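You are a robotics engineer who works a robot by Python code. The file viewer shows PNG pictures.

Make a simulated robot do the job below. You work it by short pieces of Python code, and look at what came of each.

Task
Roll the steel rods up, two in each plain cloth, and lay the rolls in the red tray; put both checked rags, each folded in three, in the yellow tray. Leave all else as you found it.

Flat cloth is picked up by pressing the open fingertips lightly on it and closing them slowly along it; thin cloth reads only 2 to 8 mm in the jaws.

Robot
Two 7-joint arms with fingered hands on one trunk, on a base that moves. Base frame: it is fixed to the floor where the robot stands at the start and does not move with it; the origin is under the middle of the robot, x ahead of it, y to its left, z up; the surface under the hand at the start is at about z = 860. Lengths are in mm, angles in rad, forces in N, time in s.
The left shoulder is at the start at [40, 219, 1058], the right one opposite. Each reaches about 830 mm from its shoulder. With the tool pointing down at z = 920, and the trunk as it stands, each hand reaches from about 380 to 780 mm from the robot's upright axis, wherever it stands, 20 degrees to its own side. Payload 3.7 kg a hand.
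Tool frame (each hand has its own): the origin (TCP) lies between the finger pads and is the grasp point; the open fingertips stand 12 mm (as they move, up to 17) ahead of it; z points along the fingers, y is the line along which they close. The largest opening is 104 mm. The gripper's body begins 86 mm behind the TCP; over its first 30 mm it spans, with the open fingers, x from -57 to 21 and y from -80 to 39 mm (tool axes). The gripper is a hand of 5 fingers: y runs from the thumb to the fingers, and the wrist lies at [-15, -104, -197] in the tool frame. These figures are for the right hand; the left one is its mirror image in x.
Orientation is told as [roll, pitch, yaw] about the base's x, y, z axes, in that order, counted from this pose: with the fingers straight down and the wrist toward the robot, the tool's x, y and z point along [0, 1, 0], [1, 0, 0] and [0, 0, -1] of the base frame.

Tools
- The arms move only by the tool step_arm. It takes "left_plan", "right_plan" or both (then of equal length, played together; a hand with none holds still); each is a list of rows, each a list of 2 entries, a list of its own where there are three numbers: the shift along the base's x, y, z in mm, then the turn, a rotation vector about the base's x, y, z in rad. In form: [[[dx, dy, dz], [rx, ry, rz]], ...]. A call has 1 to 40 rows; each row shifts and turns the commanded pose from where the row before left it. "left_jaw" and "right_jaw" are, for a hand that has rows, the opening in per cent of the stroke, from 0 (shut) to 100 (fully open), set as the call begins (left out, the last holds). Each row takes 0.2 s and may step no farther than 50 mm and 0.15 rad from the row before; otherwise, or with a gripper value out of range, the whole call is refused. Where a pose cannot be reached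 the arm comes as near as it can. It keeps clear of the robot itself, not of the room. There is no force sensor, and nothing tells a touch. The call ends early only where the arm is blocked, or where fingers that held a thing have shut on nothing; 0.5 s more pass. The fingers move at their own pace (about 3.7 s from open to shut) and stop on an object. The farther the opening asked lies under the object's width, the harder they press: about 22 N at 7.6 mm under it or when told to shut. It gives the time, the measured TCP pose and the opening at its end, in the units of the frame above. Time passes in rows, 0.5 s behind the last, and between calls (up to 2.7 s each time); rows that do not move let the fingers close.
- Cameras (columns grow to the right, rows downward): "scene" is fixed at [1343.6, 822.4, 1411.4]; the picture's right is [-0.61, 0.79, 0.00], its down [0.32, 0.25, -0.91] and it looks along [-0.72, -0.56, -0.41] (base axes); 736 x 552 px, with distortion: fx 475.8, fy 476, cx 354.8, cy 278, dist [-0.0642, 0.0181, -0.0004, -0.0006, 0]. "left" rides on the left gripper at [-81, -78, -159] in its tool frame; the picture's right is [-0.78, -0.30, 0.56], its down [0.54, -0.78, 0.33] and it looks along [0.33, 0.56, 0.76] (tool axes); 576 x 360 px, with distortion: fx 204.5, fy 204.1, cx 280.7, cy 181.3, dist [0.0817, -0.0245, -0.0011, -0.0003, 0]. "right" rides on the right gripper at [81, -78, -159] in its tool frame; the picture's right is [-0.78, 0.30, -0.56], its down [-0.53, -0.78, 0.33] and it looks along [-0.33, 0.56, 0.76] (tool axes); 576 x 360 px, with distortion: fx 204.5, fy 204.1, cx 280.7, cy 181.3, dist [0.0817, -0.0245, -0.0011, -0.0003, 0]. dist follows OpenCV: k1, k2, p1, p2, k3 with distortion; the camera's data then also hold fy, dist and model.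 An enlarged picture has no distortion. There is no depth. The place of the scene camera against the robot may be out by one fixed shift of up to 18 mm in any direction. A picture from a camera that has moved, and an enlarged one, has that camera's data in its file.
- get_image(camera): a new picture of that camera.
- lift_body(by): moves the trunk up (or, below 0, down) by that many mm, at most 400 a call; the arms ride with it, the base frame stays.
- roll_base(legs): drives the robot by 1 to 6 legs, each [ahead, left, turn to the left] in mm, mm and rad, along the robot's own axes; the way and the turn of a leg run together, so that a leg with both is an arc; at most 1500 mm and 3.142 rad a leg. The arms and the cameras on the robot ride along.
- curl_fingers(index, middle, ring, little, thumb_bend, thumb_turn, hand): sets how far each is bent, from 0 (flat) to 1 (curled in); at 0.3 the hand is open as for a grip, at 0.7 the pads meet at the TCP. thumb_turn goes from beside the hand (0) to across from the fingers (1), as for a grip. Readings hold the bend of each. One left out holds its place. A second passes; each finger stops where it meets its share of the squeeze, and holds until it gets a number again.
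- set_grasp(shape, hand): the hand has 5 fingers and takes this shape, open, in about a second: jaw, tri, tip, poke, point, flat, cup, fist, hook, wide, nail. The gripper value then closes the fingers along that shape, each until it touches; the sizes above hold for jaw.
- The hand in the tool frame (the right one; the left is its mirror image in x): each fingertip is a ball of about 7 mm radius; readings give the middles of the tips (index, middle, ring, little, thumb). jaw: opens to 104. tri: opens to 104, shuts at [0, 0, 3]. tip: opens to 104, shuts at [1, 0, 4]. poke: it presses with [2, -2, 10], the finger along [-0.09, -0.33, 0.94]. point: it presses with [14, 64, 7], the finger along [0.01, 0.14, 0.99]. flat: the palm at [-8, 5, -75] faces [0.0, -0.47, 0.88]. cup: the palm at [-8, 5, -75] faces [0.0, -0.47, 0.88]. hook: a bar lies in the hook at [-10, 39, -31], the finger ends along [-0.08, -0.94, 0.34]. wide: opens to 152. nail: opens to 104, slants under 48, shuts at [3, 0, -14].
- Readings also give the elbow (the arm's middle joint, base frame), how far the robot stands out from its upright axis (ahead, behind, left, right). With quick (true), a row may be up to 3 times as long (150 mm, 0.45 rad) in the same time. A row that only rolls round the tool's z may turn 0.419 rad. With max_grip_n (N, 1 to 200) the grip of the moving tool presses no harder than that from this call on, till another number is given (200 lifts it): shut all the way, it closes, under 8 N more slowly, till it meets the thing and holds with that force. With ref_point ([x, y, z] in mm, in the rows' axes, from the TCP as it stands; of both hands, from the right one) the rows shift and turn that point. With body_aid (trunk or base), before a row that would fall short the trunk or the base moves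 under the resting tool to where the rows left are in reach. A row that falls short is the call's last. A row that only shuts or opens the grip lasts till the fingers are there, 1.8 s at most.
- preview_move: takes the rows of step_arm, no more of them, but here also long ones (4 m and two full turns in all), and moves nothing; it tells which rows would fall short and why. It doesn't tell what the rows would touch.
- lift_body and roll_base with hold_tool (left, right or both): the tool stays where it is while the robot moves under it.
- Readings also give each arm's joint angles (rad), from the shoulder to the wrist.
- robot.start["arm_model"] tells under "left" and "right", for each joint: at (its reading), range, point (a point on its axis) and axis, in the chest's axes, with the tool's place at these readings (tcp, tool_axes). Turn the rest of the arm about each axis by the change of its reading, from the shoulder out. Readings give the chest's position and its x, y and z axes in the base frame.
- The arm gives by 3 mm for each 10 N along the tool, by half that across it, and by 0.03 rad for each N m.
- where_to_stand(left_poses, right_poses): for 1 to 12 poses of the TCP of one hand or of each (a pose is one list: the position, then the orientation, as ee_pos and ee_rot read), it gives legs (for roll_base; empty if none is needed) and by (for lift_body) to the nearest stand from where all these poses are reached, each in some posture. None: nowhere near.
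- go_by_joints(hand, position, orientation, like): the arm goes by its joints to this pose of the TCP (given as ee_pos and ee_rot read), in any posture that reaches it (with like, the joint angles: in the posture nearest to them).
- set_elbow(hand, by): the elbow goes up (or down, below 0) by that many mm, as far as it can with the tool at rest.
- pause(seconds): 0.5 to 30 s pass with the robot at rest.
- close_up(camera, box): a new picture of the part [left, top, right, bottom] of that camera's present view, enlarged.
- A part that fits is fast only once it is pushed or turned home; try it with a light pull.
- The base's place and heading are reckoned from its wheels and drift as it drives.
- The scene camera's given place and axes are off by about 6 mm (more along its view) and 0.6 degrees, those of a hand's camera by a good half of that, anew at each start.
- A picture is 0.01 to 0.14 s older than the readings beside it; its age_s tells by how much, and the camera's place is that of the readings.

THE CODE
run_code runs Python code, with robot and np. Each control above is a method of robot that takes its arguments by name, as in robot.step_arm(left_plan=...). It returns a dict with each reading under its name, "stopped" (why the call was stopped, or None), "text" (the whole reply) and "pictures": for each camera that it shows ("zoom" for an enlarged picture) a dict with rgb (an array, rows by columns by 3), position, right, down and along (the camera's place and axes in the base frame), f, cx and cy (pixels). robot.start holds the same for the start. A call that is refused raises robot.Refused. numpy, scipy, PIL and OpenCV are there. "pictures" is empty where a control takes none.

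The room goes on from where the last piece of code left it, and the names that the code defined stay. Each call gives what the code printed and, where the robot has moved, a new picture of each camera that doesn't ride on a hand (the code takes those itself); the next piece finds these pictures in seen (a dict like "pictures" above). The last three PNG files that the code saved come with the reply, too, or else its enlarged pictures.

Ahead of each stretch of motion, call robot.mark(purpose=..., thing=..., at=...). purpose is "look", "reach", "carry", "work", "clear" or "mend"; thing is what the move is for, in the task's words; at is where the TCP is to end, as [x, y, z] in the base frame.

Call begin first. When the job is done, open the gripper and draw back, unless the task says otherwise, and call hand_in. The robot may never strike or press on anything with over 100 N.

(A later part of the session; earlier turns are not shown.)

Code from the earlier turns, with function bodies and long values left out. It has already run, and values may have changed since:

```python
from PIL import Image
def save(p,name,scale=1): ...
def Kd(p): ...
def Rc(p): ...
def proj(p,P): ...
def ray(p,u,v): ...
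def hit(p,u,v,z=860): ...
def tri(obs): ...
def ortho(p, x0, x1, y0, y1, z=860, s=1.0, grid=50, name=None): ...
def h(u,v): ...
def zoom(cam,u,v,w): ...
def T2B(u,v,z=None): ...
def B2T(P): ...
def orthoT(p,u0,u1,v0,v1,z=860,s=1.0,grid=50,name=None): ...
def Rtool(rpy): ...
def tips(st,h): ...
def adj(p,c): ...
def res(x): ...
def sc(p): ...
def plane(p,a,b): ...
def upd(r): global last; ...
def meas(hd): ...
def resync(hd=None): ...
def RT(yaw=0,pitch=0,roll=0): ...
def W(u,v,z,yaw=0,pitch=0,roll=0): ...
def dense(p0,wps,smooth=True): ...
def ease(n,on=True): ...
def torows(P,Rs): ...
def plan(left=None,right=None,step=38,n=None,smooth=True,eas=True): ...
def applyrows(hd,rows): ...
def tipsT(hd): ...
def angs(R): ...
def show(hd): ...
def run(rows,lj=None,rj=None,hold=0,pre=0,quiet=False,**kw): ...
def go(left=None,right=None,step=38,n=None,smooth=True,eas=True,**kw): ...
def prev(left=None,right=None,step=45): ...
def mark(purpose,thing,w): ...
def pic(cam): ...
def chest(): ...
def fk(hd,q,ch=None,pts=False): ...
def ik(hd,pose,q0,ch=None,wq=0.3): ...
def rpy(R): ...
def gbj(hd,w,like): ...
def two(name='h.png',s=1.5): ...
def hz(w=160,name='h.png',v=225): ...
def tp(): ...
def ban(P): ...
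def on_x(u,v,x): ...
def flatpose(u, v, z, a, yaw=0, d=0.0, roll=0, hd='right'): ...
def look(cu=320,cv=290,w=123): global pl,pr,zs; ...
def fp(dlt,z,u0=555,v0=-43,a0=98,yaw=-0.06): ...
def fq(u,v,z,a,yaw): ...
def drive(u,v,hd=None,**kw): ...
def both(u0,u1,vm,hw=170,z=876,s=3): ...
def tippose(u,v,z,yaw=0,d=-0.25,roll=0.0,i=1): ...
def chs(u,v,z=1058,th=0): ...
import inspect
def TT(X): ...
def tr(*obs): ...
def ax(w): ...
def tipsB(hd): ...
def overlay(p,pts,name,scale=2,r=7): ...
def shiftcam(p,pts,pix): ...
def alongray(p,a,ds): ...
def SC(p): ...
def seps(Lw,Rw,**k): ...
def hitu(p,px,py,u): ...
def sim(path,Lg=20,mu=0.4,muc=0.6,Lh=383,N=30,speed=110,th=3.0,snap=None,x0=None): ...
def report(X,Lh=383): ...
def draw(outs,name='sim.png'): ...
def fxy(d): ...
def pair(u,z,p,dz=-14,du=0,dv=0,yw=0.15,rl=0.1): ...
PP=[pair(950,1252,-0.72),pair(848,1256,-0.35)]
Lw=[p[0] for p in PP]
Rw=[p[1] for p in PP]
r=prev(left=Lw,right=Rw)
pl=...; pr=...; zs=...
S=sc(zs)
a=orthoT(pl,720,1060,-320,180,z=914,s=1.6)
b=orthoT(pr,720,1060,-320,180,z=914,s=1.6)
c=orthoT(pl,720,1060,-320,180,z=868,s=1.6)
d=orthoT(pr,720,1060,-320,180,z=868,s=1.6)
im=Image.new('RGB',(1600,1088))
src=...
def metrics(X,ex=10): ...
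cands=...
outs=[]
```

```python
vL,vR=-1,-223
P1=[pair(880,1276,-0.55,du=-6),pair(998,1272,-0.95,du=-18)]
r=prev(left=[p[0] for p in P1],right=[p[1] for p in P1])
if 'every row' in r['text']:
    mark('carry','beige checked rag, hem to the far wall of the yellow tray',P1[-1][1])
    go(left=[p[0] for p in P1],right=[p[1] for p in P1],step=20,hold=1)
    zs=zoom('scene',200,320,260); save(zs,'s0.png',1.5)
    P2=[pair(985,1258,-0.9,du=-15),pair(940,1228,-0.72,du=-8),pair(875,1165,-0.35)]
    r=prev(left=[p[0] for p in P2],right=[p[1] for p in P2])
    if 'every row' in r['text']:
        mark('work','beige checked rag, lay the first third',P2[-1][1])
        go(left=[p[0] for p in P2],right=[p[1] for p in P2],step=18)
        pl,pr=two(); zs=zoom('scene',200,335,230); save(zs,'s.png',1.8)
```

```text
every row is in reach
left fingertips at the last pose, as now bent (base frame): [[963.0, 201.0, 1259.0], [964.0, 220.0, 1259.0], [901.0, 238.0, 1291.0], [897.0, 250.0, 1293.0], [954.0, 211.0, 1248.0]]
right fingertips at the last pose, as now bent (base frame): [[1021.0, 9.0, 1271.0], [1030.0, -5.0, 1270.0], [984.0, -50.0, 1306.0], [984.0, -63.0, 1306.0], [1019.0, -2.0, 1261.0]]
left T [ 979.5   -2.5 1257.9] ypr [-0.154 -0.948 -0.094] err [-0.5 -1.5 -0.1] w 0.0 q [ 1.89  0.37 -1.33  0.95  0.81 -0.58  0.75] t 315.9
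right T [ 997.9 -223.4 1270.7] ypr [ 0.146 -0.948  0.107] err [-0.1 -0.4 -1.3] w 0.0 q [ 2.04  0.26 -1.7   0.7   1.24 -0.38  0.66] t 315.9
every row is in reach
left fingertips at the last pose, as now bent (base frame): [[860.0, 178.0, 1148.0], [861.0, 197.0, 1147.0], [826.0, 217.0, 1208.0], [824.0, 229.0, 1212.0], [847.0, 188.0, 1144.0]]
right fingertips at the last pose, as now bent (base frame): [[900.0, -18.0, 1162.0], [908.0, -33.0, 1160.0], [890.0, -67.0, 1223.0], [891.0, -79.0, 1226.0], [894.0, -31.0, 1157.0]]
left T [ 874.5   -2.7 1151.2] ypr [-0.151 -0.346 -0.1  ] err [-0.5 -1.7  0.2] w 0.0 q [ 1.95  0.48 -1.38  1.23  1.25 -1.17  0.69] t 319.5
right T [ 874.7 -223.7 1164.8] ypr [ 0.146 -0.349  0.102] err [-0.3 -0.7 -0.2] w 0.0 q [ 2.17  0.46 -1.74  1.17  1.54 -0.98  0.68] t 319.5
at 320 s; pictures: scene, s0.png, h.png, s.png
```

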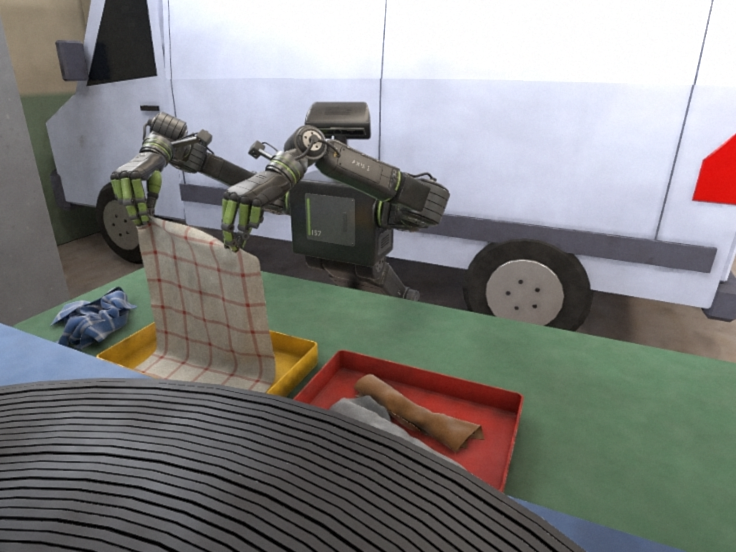

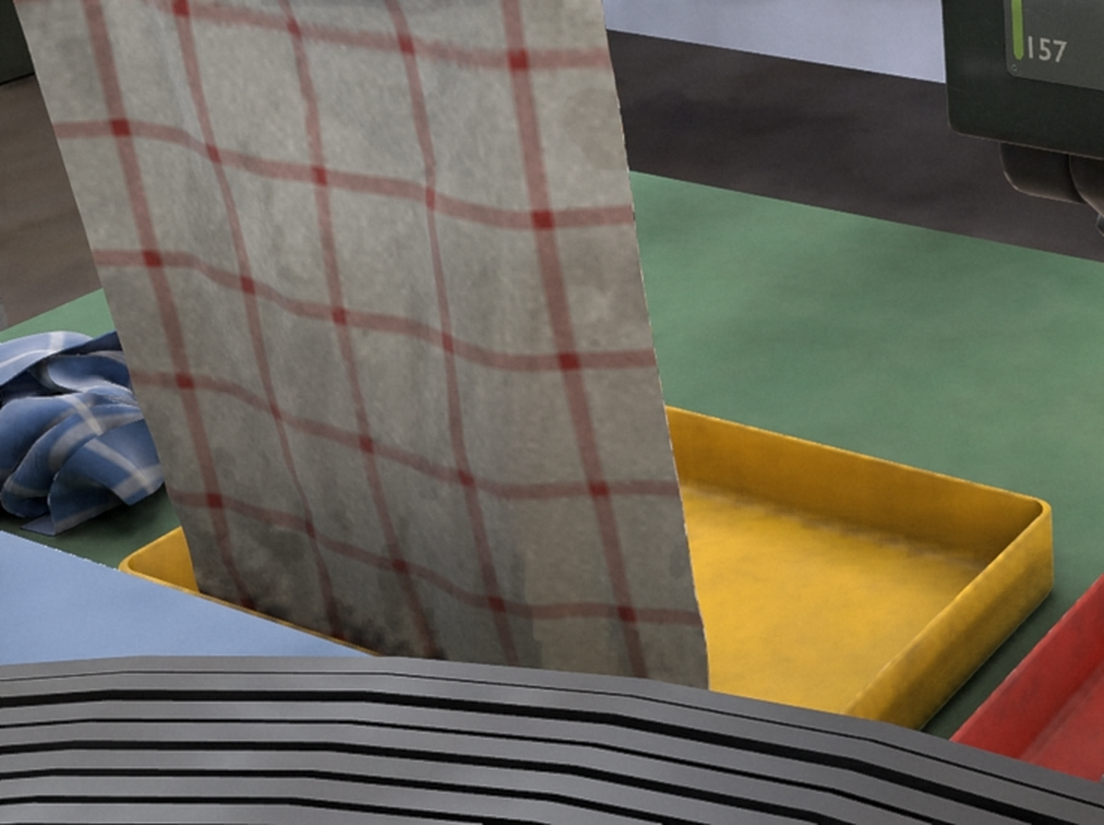

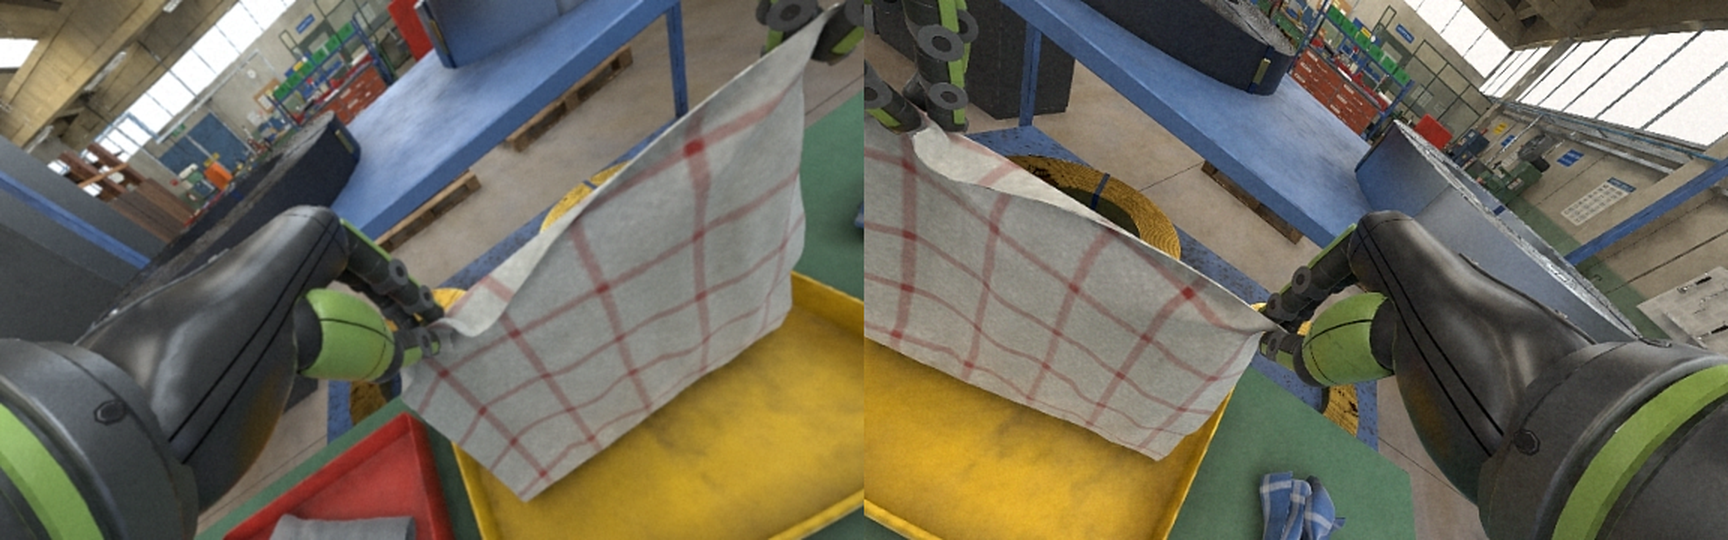

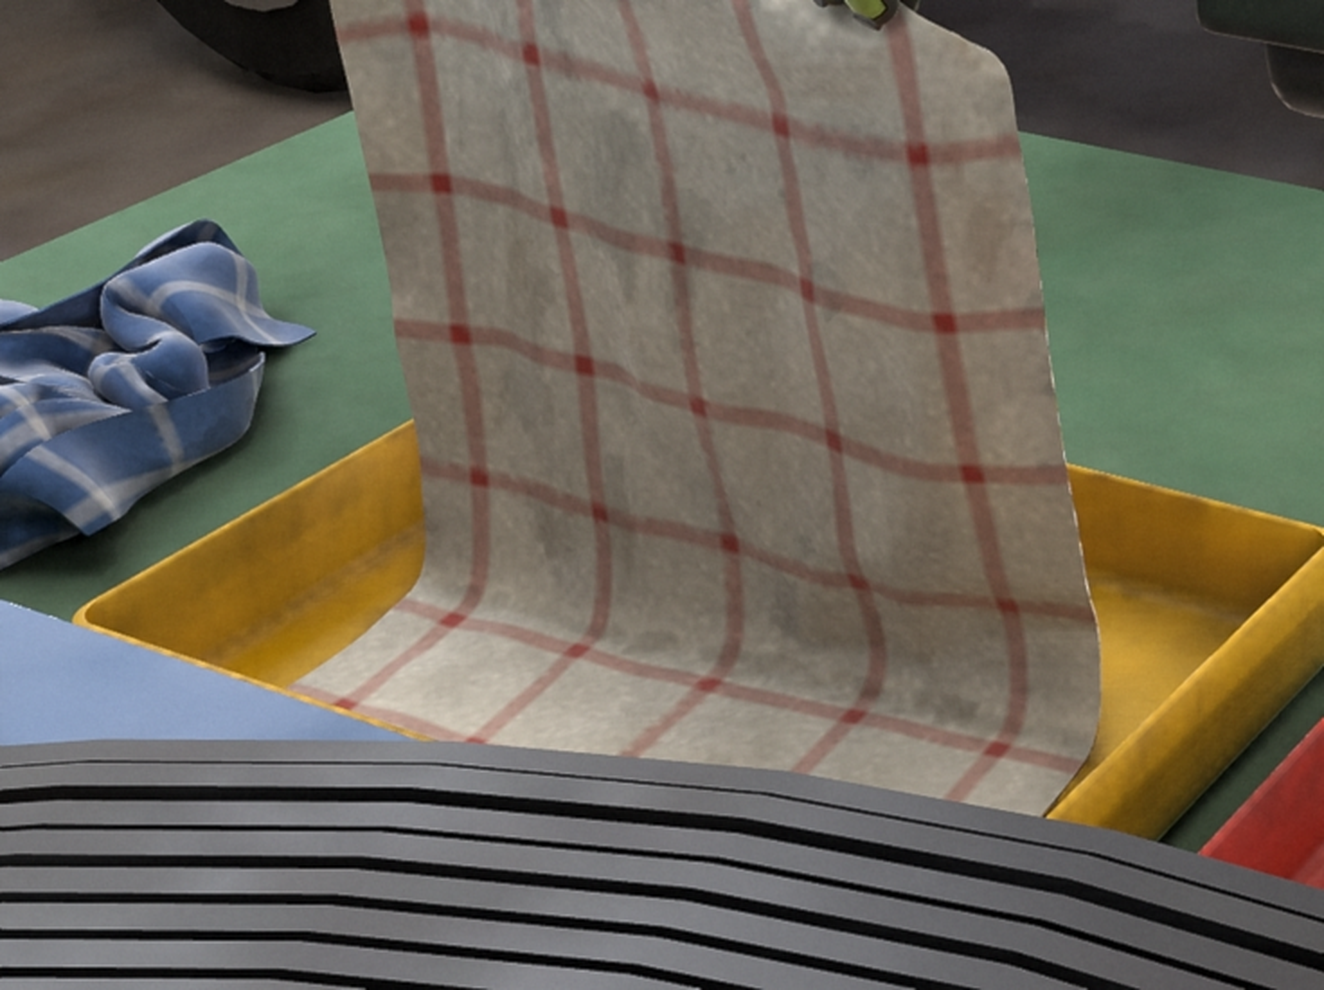

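```python
S=sc(zs)
for n,a in [('R6',(400,603)),('x16',(455,620)),('x26',(578,651)),('x36',(710,685)),('x46',(855,716)),('x56',(997,749)),('L6',(1078,767)),('x17',(345,706)),('x27',(472,741)),('R7',(295,689))]: print(n,TT(hit(S,a[0]/1.8,a[1]/1.8,869)))
for n,a in [('x15',(480,479)),('x35',(730,543)),('x55',(1008,605)),('x34',(699,405))]: print(n,TT(hitu(S,a[0]/1.8,a[1]/1.8,880)))
c=orthoT(pl,720,1060,-320,180,z=880,s=1.6); d=orthoT(pr,720,1060,-320,180,z=880,s=1.6)
im=Image.new('RGB',(1600,544)); im.paste(c,(0,0)); im.paste(d,(800,0)); im.save('o.png')
```

```text
R6 [ 896.7 -233.7  869. ]
x16 [ 896.5 -205.9  869. ]
x26 [ 892.7 -149.1  869. ]
x36 [889.1 -90.3 869. ]
x46 [882.3 -30.8 869. ]
x56 [877.1  26.4 869. ]
L6 [873.8  57.8 869. ]
x17 [ 954.6 -198.8  869. ]
x27 [ 951.1 -142.   869. ]
R7 [ 954.5 -223.5  869. ]
x15 [ 880.  -198.8  922.8]
x35 [880.  -80.3 925.9]
x55 [880.   39.2 932.7]
x34 [880.  -85.7 979.9]
at 320 s; pictures: o.png
```

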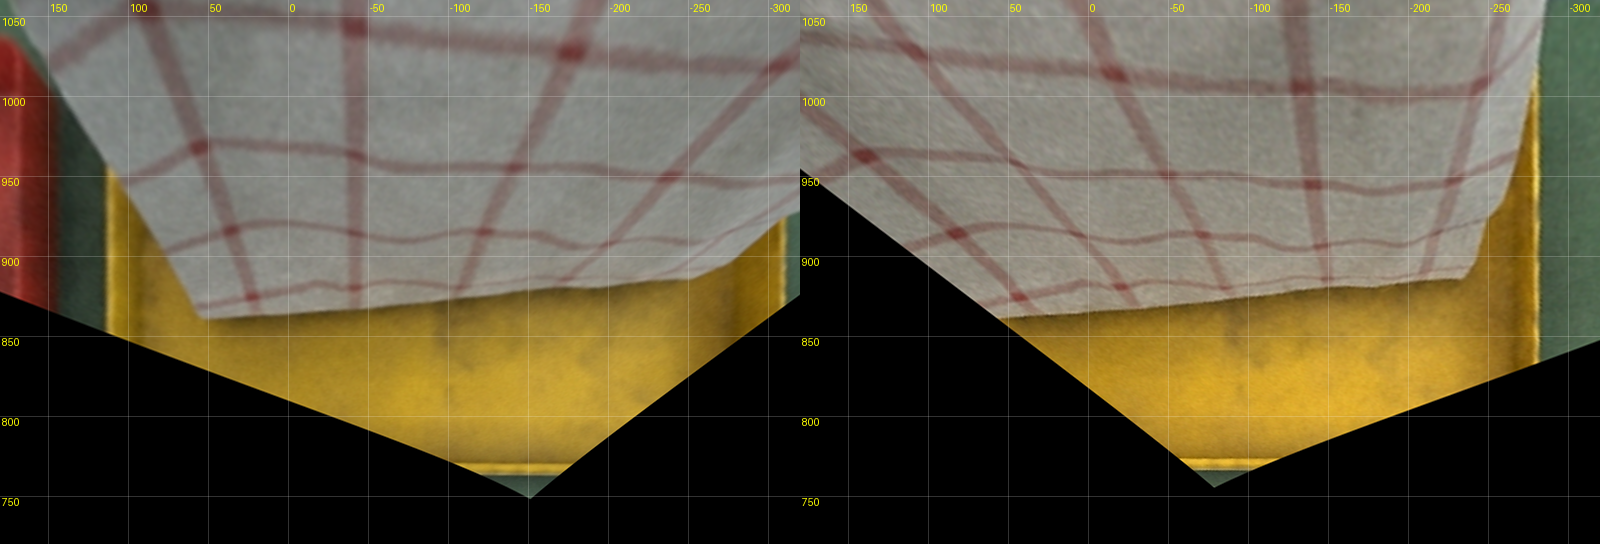

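```python
base=[(0,396),(0.5,392),(36,358),(97,298)]
cands={'a':[(-25,138),(114,26)],
       'b':[(120,285),(-25,138),(114,26)],
       'c':[(112,285),(-25,140),(114,26)],
       'd':[(120,290),(-25,142),(114,26)]}
outs=[]
for n,P0 in cands.items():
    for Lg,mu in ((13,0.5),(16,0.3),(17,0.6)):
        o=sim(base+P0,Lg,mu,Lh=385,curl=0.7,wall=-32,N=44); outs.append(o[2:]); print(n,Lg,mu,metrics(o[-1],15),'now',o[2][[0,10,13,17]].round().tolist())
draw(outs)
```

```text
a 13 0.5 [ 86. 122.  96. 129.  36.  26.  33.] now [[72.0, 296.0], [90.0, 303.0], [96.0, 312.0], [81.0, 297.0]]
a 16 0.3 [ 25.  50.  44. 129.  25.   5.  85.] now [[95.0, 231.0], [112.0, 258.0], [93.0, 246.0], [120.0, 248.0]]
a 17 0.6 [ 99.  99.  53. 129.   0.  46.  76.] now [[75.0, 116.0], [79.0, 112.0], [75.0, 107.0], [88.0, 133.0]]
b 13 0.5 [121. 153.  89. 129.  32.  63.  40.] now [[72.0, 296.0], [90.0, 303.0], [96.0, 312.0], [81.0, 297.0]]
b 16 0.3 [ 94. 112.  48. 129.  18.  64.  81.] now [[95.0, 231.0], [112.0, 258.0], [93.0, 246.0], [120.0, 248.0]]
b 17 0.6 [201. 201.  58. 129.   0. 143.  71.] now [[75.0, 116.0], [79.0, 112.0], [75.0, 107.0], [88.0, 133.0]]
c 13 0.5 [ 99. 131.  81. 129.  32.  51.  48.] now [[72.0, 296.0], [90.0, 303.0], [96.0, 312.0], [81.0, 297.0]]
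c 16 0.3 [ 97.  97.  13. 129.   0.  84. 116.] now [[95.0, 231.0], [112.0, 258.0], [93.0, 246.0], [120.0, 248.0]]
c 17 0.6 [ 67.  67. -14. 129.   0.  81. 143.] now [[75.0, 116.0], [79.0, 112.0], [75.0, 107.0], [88.0, 133.0]]
d 13 0.5 [151. 167.  99. 129.  16.  68.  30.] now [[72.0, 296.0], [90.0, 303.0], [96.0, 312.0], [81.0, 297.0]]
d 16 0.3 [ 29.  60.  11. 129.  32.  50. 118.] now [[95.0, 231.0], [112.0, 258.0], [93.0, 246.0], [120.0, 248.0]]
d 17 0.6 [ 46.  52.   6. 129.   6.  46. 123.] now [[75.0, 116.0], [79.0, 112.0], [75.0, 107.0], [88.0, 133.0]]
at 320 s; pictures: sim.png
```

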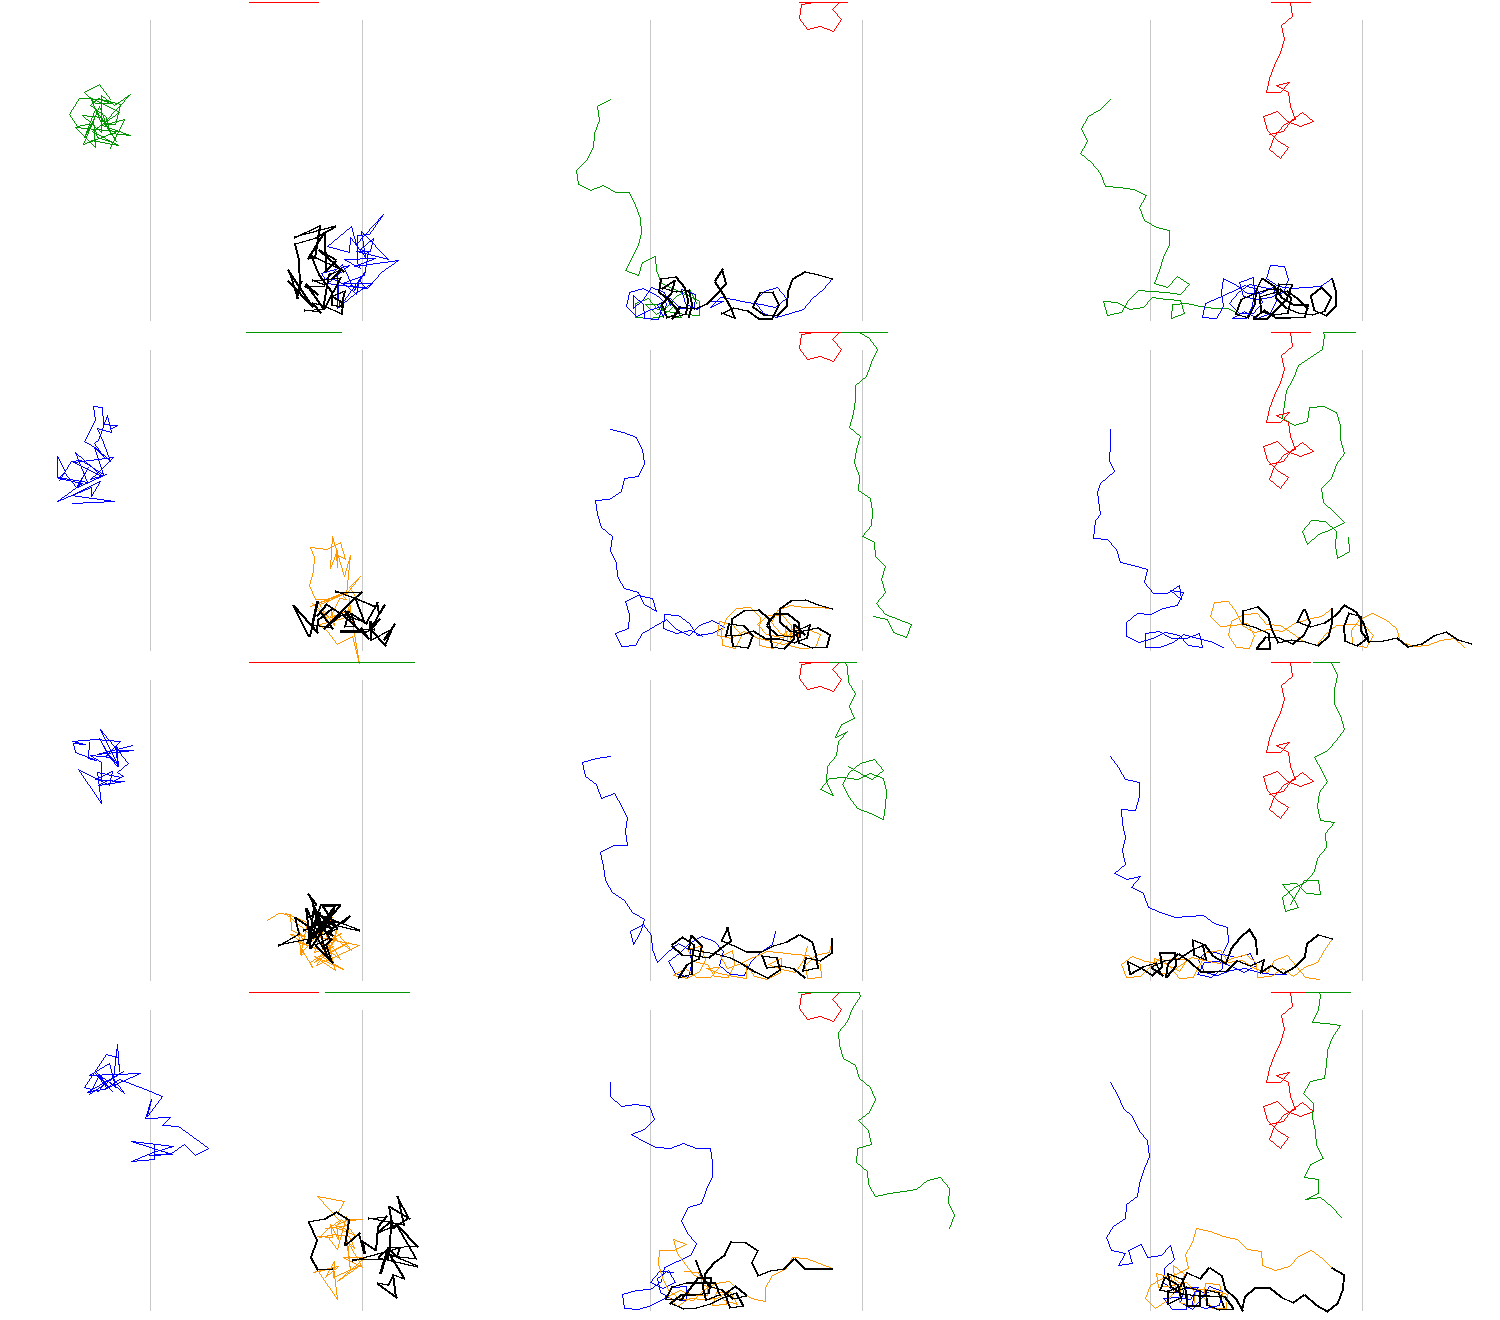

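```python
exec(src.replace("dt=4e-4","dt=4e-4*min(1,30/N)*0.9"))
outs=[]
for n,P0 in cands.items():
    for Lg,mu in ((13,0.5),(16,0.3),(17,0.6)):
        o=sim(base+P0,Lg,mu,Lh=385,curl=0.7,wall=-32,N=40); outs.append(o[2:]); print(n,Lg,mu,metrics(o[-1],15),'now',o[2][[0,9,12,15]].round().tolist())
draw(outs)
```

```text
a 13 0.5 [ -1. 117.  -7. 129. 118. 124. 136.] now [[-2.0, 1.0], [85.0, 3.0], [95.0, 28.0], [94.0, 56.0]]
a 16 0.3 [ -6. 118.  -3. 129. 124. 121. 132.] now [[-6.0, 2.0], [80.0, 3.0], [94.0, 28.0], [93.0, 56.0]]
a 17 0.6 [ -4. 119.  -3. 129. 123. 122. 132.] now [[-4.0, 3.0], [82.0, 4.0], [96.0, 28.0], [95.0, 56.0]]
b 13 0.5 [ -2. 123.   0. 129. 125. 123. 129.] now [[-2.0, 1.0], [85.0, 3.0], [95.0, 28.0], [94.0, 56.0]]
b 16 0.3 [ -6. 123.   3. 129. 130. 121. 126.] now [[-6.0, 2.0], [80.0, 3.0], [94.0, 28.0], [93.0, 56.0]]
b 17 0.6 [ -4. 123.   3. 129. 128. 121. 126.] now [[-4.0, 3.0], [82.0, 4.0], [96.0, 28.0], [95.0, 56.0]]
c 13 0.5 [ -2. 123.  -1. 129. 125. 124. 130.] now [[-2.0, 1.0], [85.0, 3.0], [95.0, 28.0], [94.0, 56.0]]
c 16 0.3 [ -6. 121.   1. 129. 127. 120. 128.] now [[-6.0, 2.0], [80.0, 3.0], [94.0, 28.0], [93.0, 56.0]]
c 17 0.6 [ -4. 120.   1. 129. 125. 120. 128.] now [[-4.0, 3.0], [82.0, 4.0], [96.0, 28.0], [95.0, 56.0]]
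d 13 0.5 [ -2. 123.  -1. 129. 125. 124. 130.] now [[-2.0, 1.0], [85.0, 3.0], [95.0, 28.0], [94.0, 56.0]]
d 16 0.3 [ -6. 120.   0. 129. 126. 120. 129.] now [[-6.0, 2.0], [80.0, 3.0], [94.0, 28.0], [93.0, 56.0]]
d 17 0.6 [ -4. 120.  -1. 129. 124. 121. 130.] now [[-4.0, 3.0], [82.0, 4.0], [96.0, 28.0], [95.0, 56.0]]
at 320 s; pictures: sim.png
```

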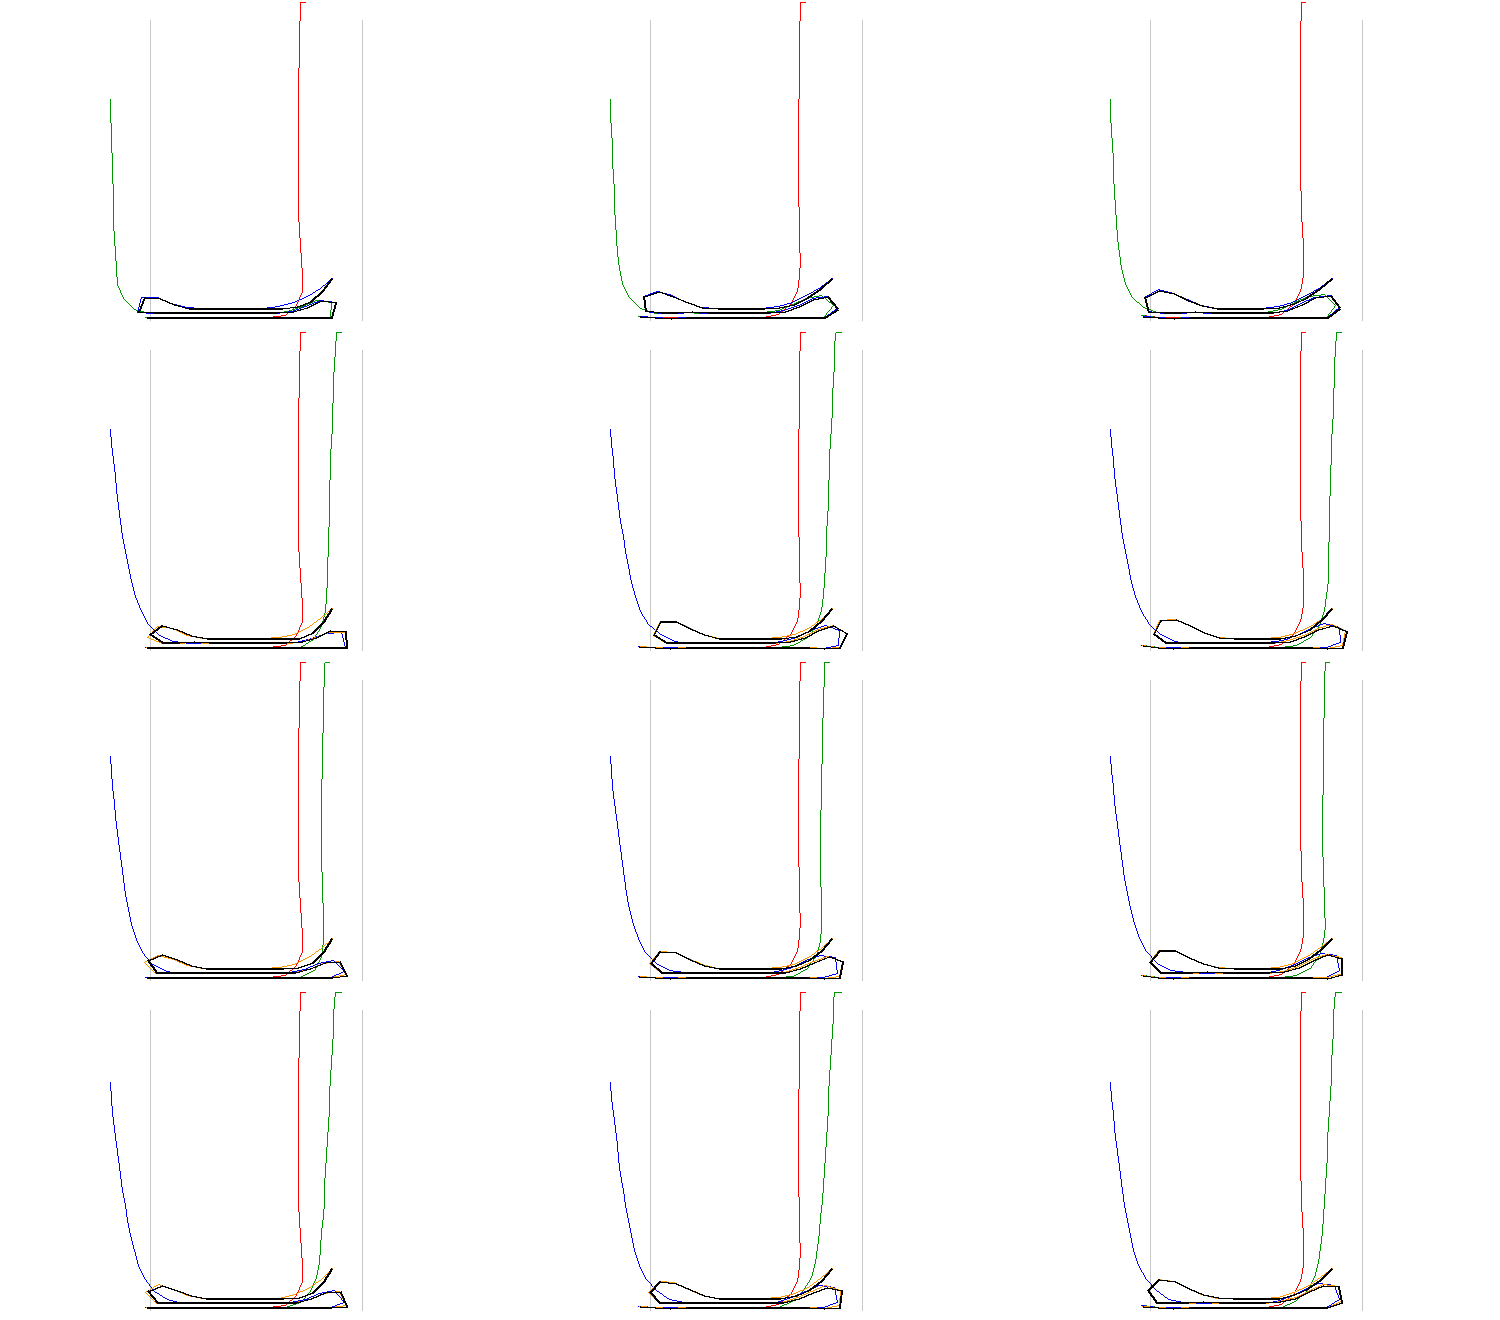

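```python
So=dict(S); So['position']=S['position']-np.r_[T2B(4,4),0]
def to(p,u,v,z=880): return (p,*proj(p,T2B(u,v,z))[0])
for n,o,a in [('x55',to(pl,874.4,21.9),(1008,605)),('x54',to(pl,915.6,35),(972,473)),('x53',to(pl,968,55),(946,321)),('x15',to(pr,887,-212.5),(480,479)),('x14',to(pr,908.1,-218.8),(460,333)),('x13',to(pr,946.9,-229.4),(441,183)),('x12',to(pr,1005.6,-244.4),(418,24))]:
    print(n,tr(o,(So,a[0]/1.8,a[1]/1.8)))
tp()
```

```text
x55 (array([859.3,  17.9, 918.2]), array([3.2, 3.2]))
x54 (array([870.8,  17.6, 976.3]), array([2.9, 2.9]))
x53 (array([ 876.4,   17.6, 1035.5]), array([2.9, 2.9]))
x15 (array([ 872. , -208.6,  919.4]), array([0.8, 0.8]))
x14 (array([ 867.5, -209.3,  978. ]), array([0.2, 0.2]))
x13 (array([ 865.7, -209.1, 1037.7]), array([1., 1.]))
x12 (array([ 863.2, -209. , 1097.5]), array([0.8, 0.8]))
left [[878.1, -12.5, 1148.2], [882.5, 5.3, 1147.0], [866.5, -1.4, 1144.1]] [0.68, 0.7, 1.0, 1.0, 0.7, 1.0]
right [[874.9, -213.0, 1162.4], [879.3, -229.5, 1159.7], [865.8, -224.2, 1158.1]] [0.7, 0.71, 1.0, 1.0, 0.7, 1.0]
at 320 s; pictures: none, as the robot has not moved
```

```python
def pr2(uc,z,p,du=-18,dz=-14): return pair(uc-du/2,z,p,dz=dz,du=du,dv=0.07*(uc-875))
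a=pr2(861,1151,-0.33)
mark('work','beige checked rag, first fold',pr2(999,1007,-0.6)[1])
P2=[a,pr2(872,1137,-0.35),pr2(930,1078,-0.47),pr2(999,1007,-0.6)]
r=prev(left=[p[0] for p in P2],right=[p[1] for p in P2])
if 'every row' in r['text']:
    go(left=[p[0] for p in P2],right=[p[1] for p in P2],step=17)
    pl,pr=two(); zs=zoom('scene',200,335,230); save(zs,'s.png',1.8)
    c=orthoT(pl,760,1060,-320,180,z=875,s=1.6); d=orthoT(pr,760,1060,-320,180,z=875,s=1.6)
    im=Image.new('RGB',(1600,480)); im.paste(c,(0,0)); im.paste(d,(800,0)); im.save('o.png')
```

```text
every row is in reach
left fingertips at the last pose, as now bent (base frame): [[971.0, 212.0, 992.0], [972.0, 231.0, 991.0], [923.0, 249.0, 1042.0], [920.0, 262.0, 1045.0], [959.0, 221.0, 984.0]]
right fingertips at the last pose, as now bent (base frame): [[1029.0, 20.0, 1005.0], [1037.0, 5.0, 1003.0], [1005.0, -34.0, 1057.0], [1006.0, -47.0, 1059.0], [1024.0, 7.0, 997.0]]
left T [989.8   6.3 993. ] ypr [-0.151 -0.601 -0.098] err [-0.2 -1.4  0. ] w 0.0 q [ 1.59  0.44 -1.46  1.07  0.79 -0.58  0.86] t 324.1
right T [1007.7 -215.4 1006.9] ypr [ 0.148 -0.597  0.105] err [-0.3 -1.  -0.1] w 0.0 q [ 1.78  0.31 -1.86  0.87  1.11 -0.4   0.9 ] t 324.1
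at 324 s; pictures: scene, h.png, s.png, o.png
```

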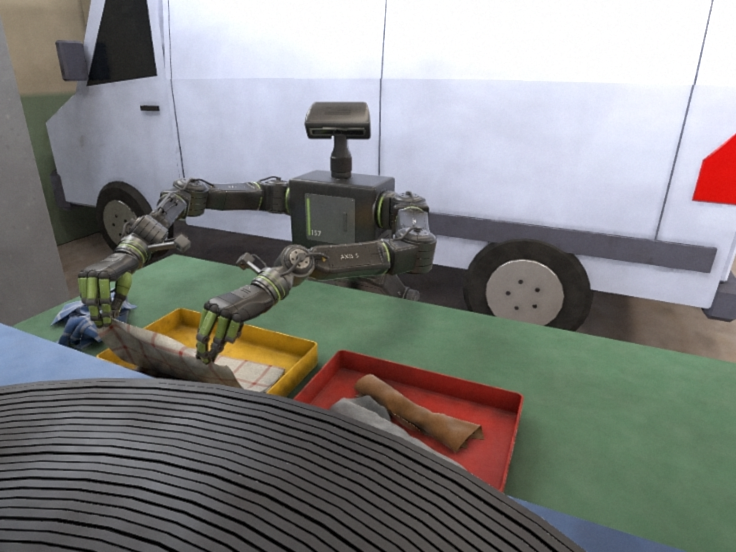

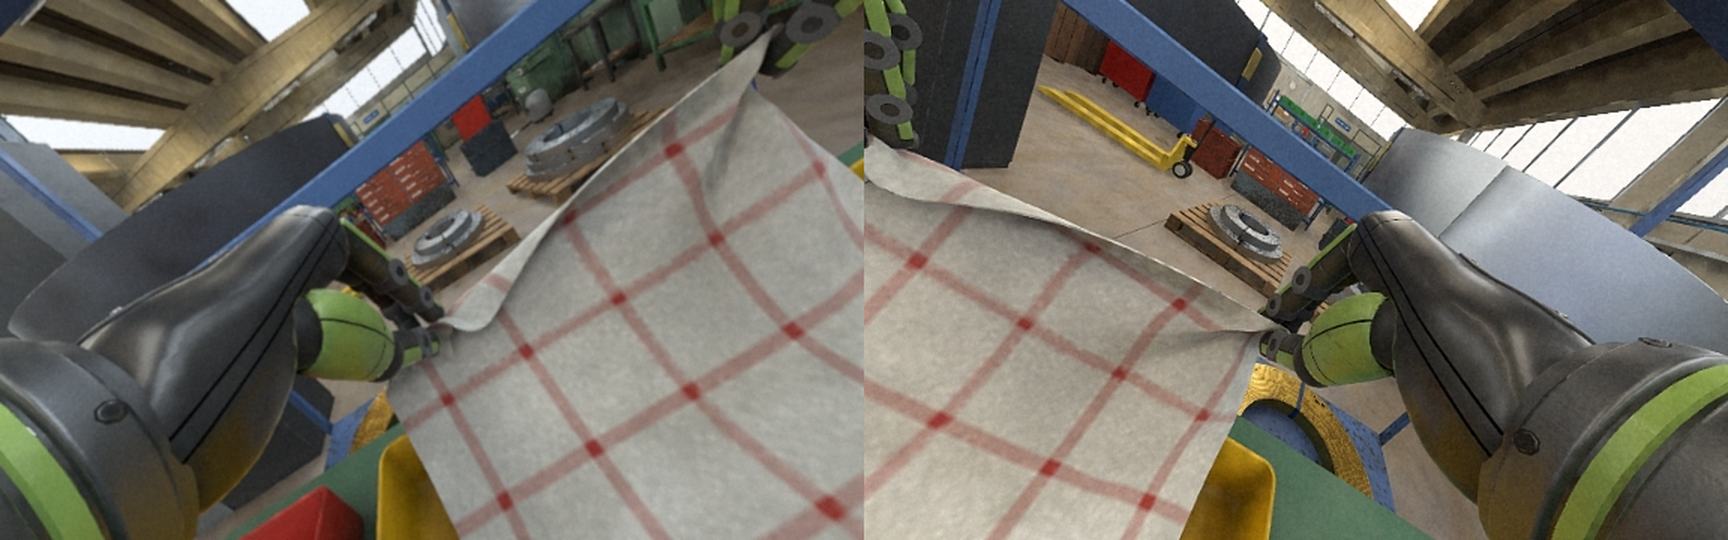

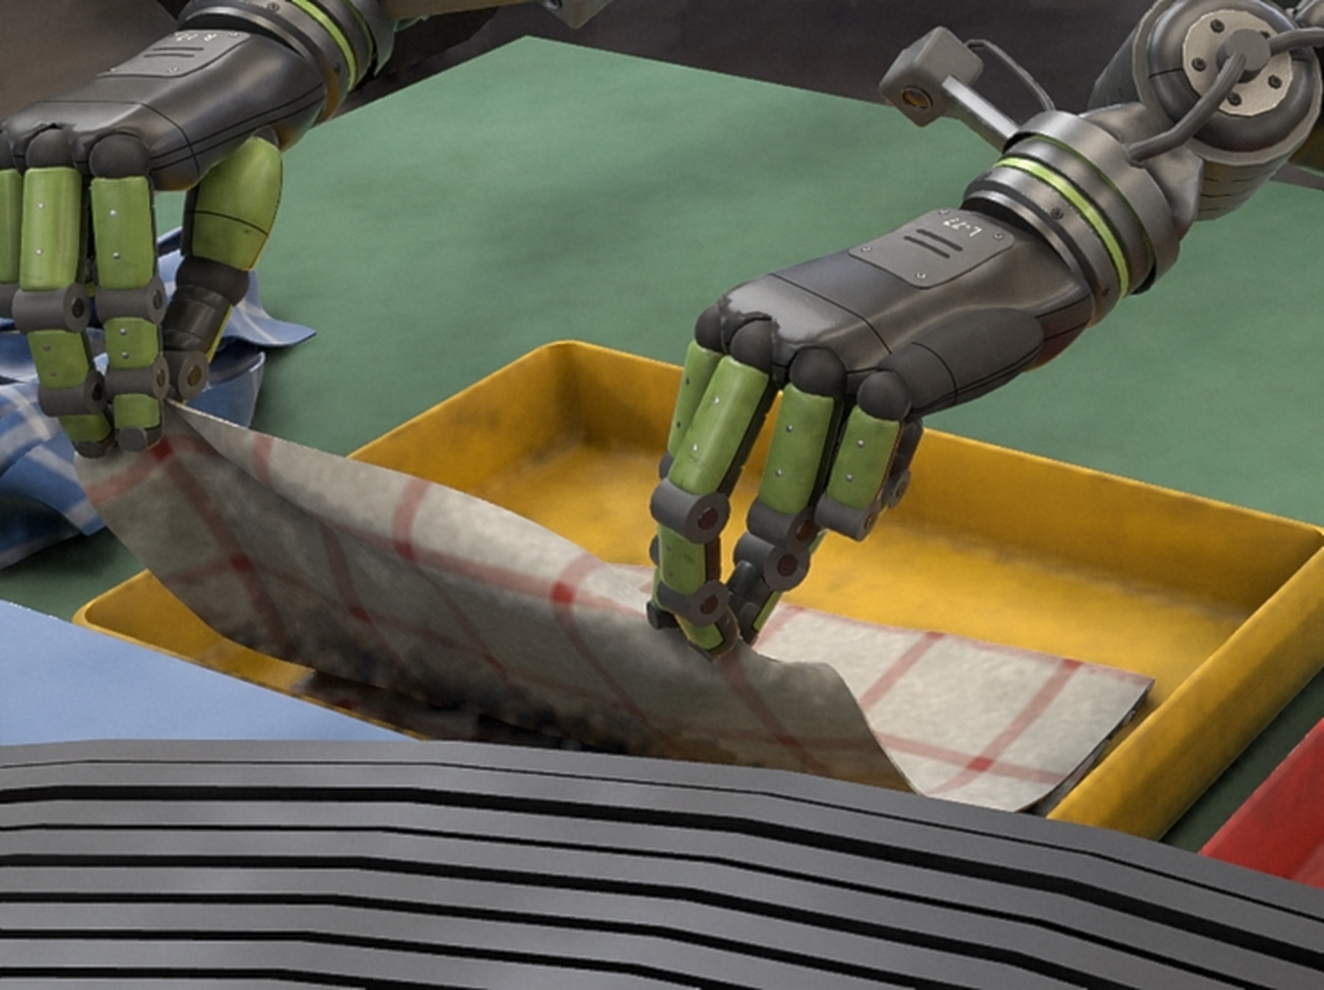

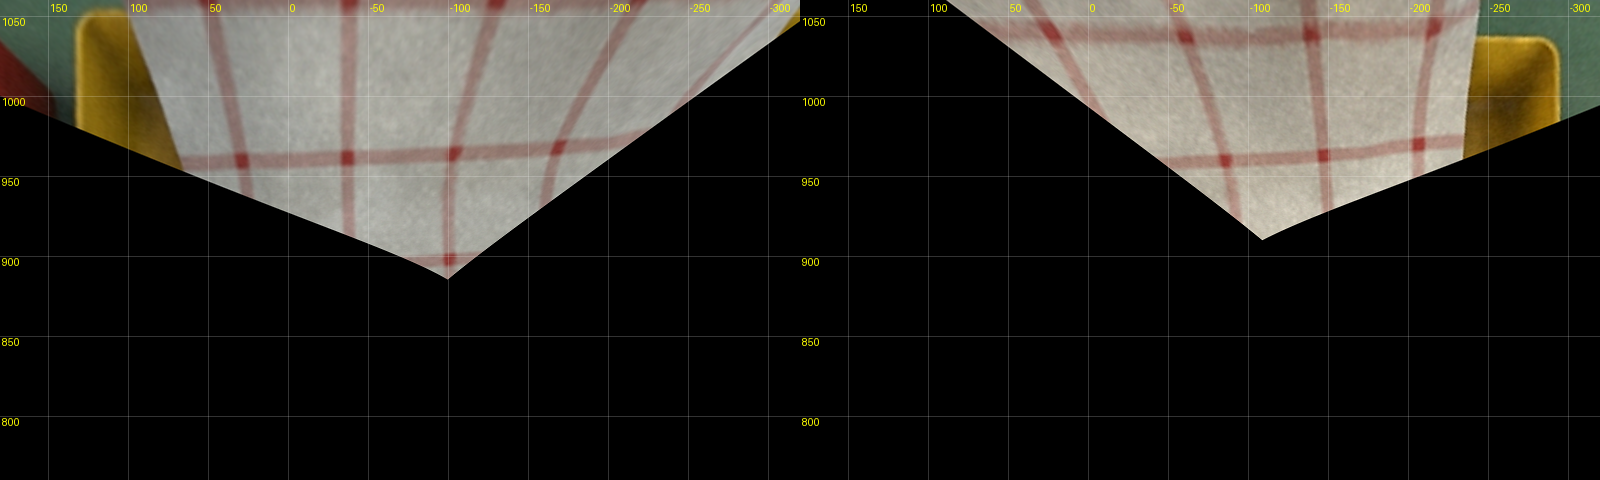

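```python
S=sc(zs)
for n,a,z in [('foldL',(1152,679),880),('x55',(1072,663),881),('x45',(935,635),881),('x35',(790,607),881),('x54',(980,764),873),('x44',(855,737),873),('L4',(1062,781),873)]: print(n,TT(hit(S,a[0]/1.8,a[1]/1.8,z)))
z2=zoom('scene',255,375,80); save(z2,'s.png',1.5)
```

```text
foldL [831.6  61.3 880. ]
x55 [836.5  30.8 881. ]
x45 [842.7 -24.6 881. ]
x35 [850.3 -84.6 881. ]
x54 [891.1  29.9 873. ]
x44 [896.8 -18.7 873. ]
L4 [887.2  60.7 873. ]
at 324 s; pictures: s.png
```

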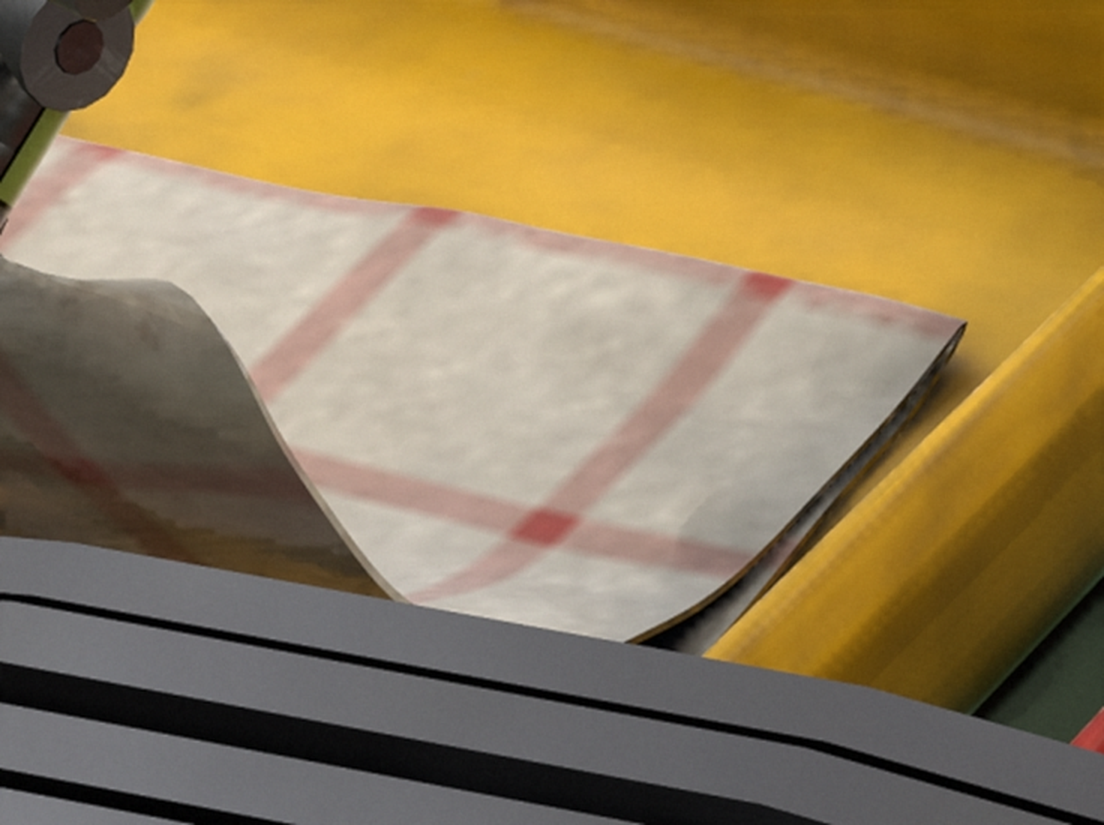

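```python
def arc(uc,z,th,p): return pair(uc+10,z,p,dz=-14*np.cos(th),du=-20+14*np.sin(th),dv=0.08*(uc-875))
P3=[arc(966,988,0,-0.58),arc(918,974,0.44,-0.55),arc(879,944,0.87,-0.5),arc(860,911,1.22,-0.43),arc(855,893,1.45,-0.4)]
r=prev(left=[p[0] for p in P3],right=[p[1] for p in P3])
if 'every row' in r['text']:
    mark('work','beige checked rag, second fold',P3[-1][1])
    go(left=[p[0] for p in P3],right=[p[1] for p in P3],step=16)
    pl,pr=two(); zs=zoom('scene',200,335,230); save(zs,'s.png',1.8)
    c=orthoT(pl,760,1060,-320,180,z=877,s=1.6); d=orthoT(pr,760,1060,-320,180,z=877,s=1.6)
    im=Image.new('RGB',(1600,480)); im.paste(c,(0,0)); im.paste(d,(800,0)); im.save('o.png')
```

```text
every row is in reach
left fingertips at the last pose, as now bent (base frame): [[845.0, 173.0, 889.0], [845.0, 192.0, 888.0], [808.0, 212.0, 947.0], [805.0, 224.0, 951.0], [831.0, 182.0, 884.0]]
right fingertips at the last pose, as now bent (base frame): [[891.0, -22.0, 890.0], [899.0, -37.0, 888.0], [878.0, -72.0, 949.0], [879.0, -84.0, 952.0], [885.0, -35.0, 885.0]]
left T [858.3  -4.1 890.9] ypr [-0.149 -0.398 -0.098] err [-0.6 -1.5 -0.4] w 0.0 q [ 1.45  0.67 -1.48  1.66  0.61 -0.9   1.17] t 327.9
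right T [ 865.2 -225.9  893.1] ypr [ 0.144 -0.4    0.101] err [ 0.2 -1.3  0.1] w 0.0 q [ 1.7   0.65 -1.84  1.62  0.66 -0.73  1.37] t 327.9
at 328 s; pictures: scene, h.png, s.png, o.png
```

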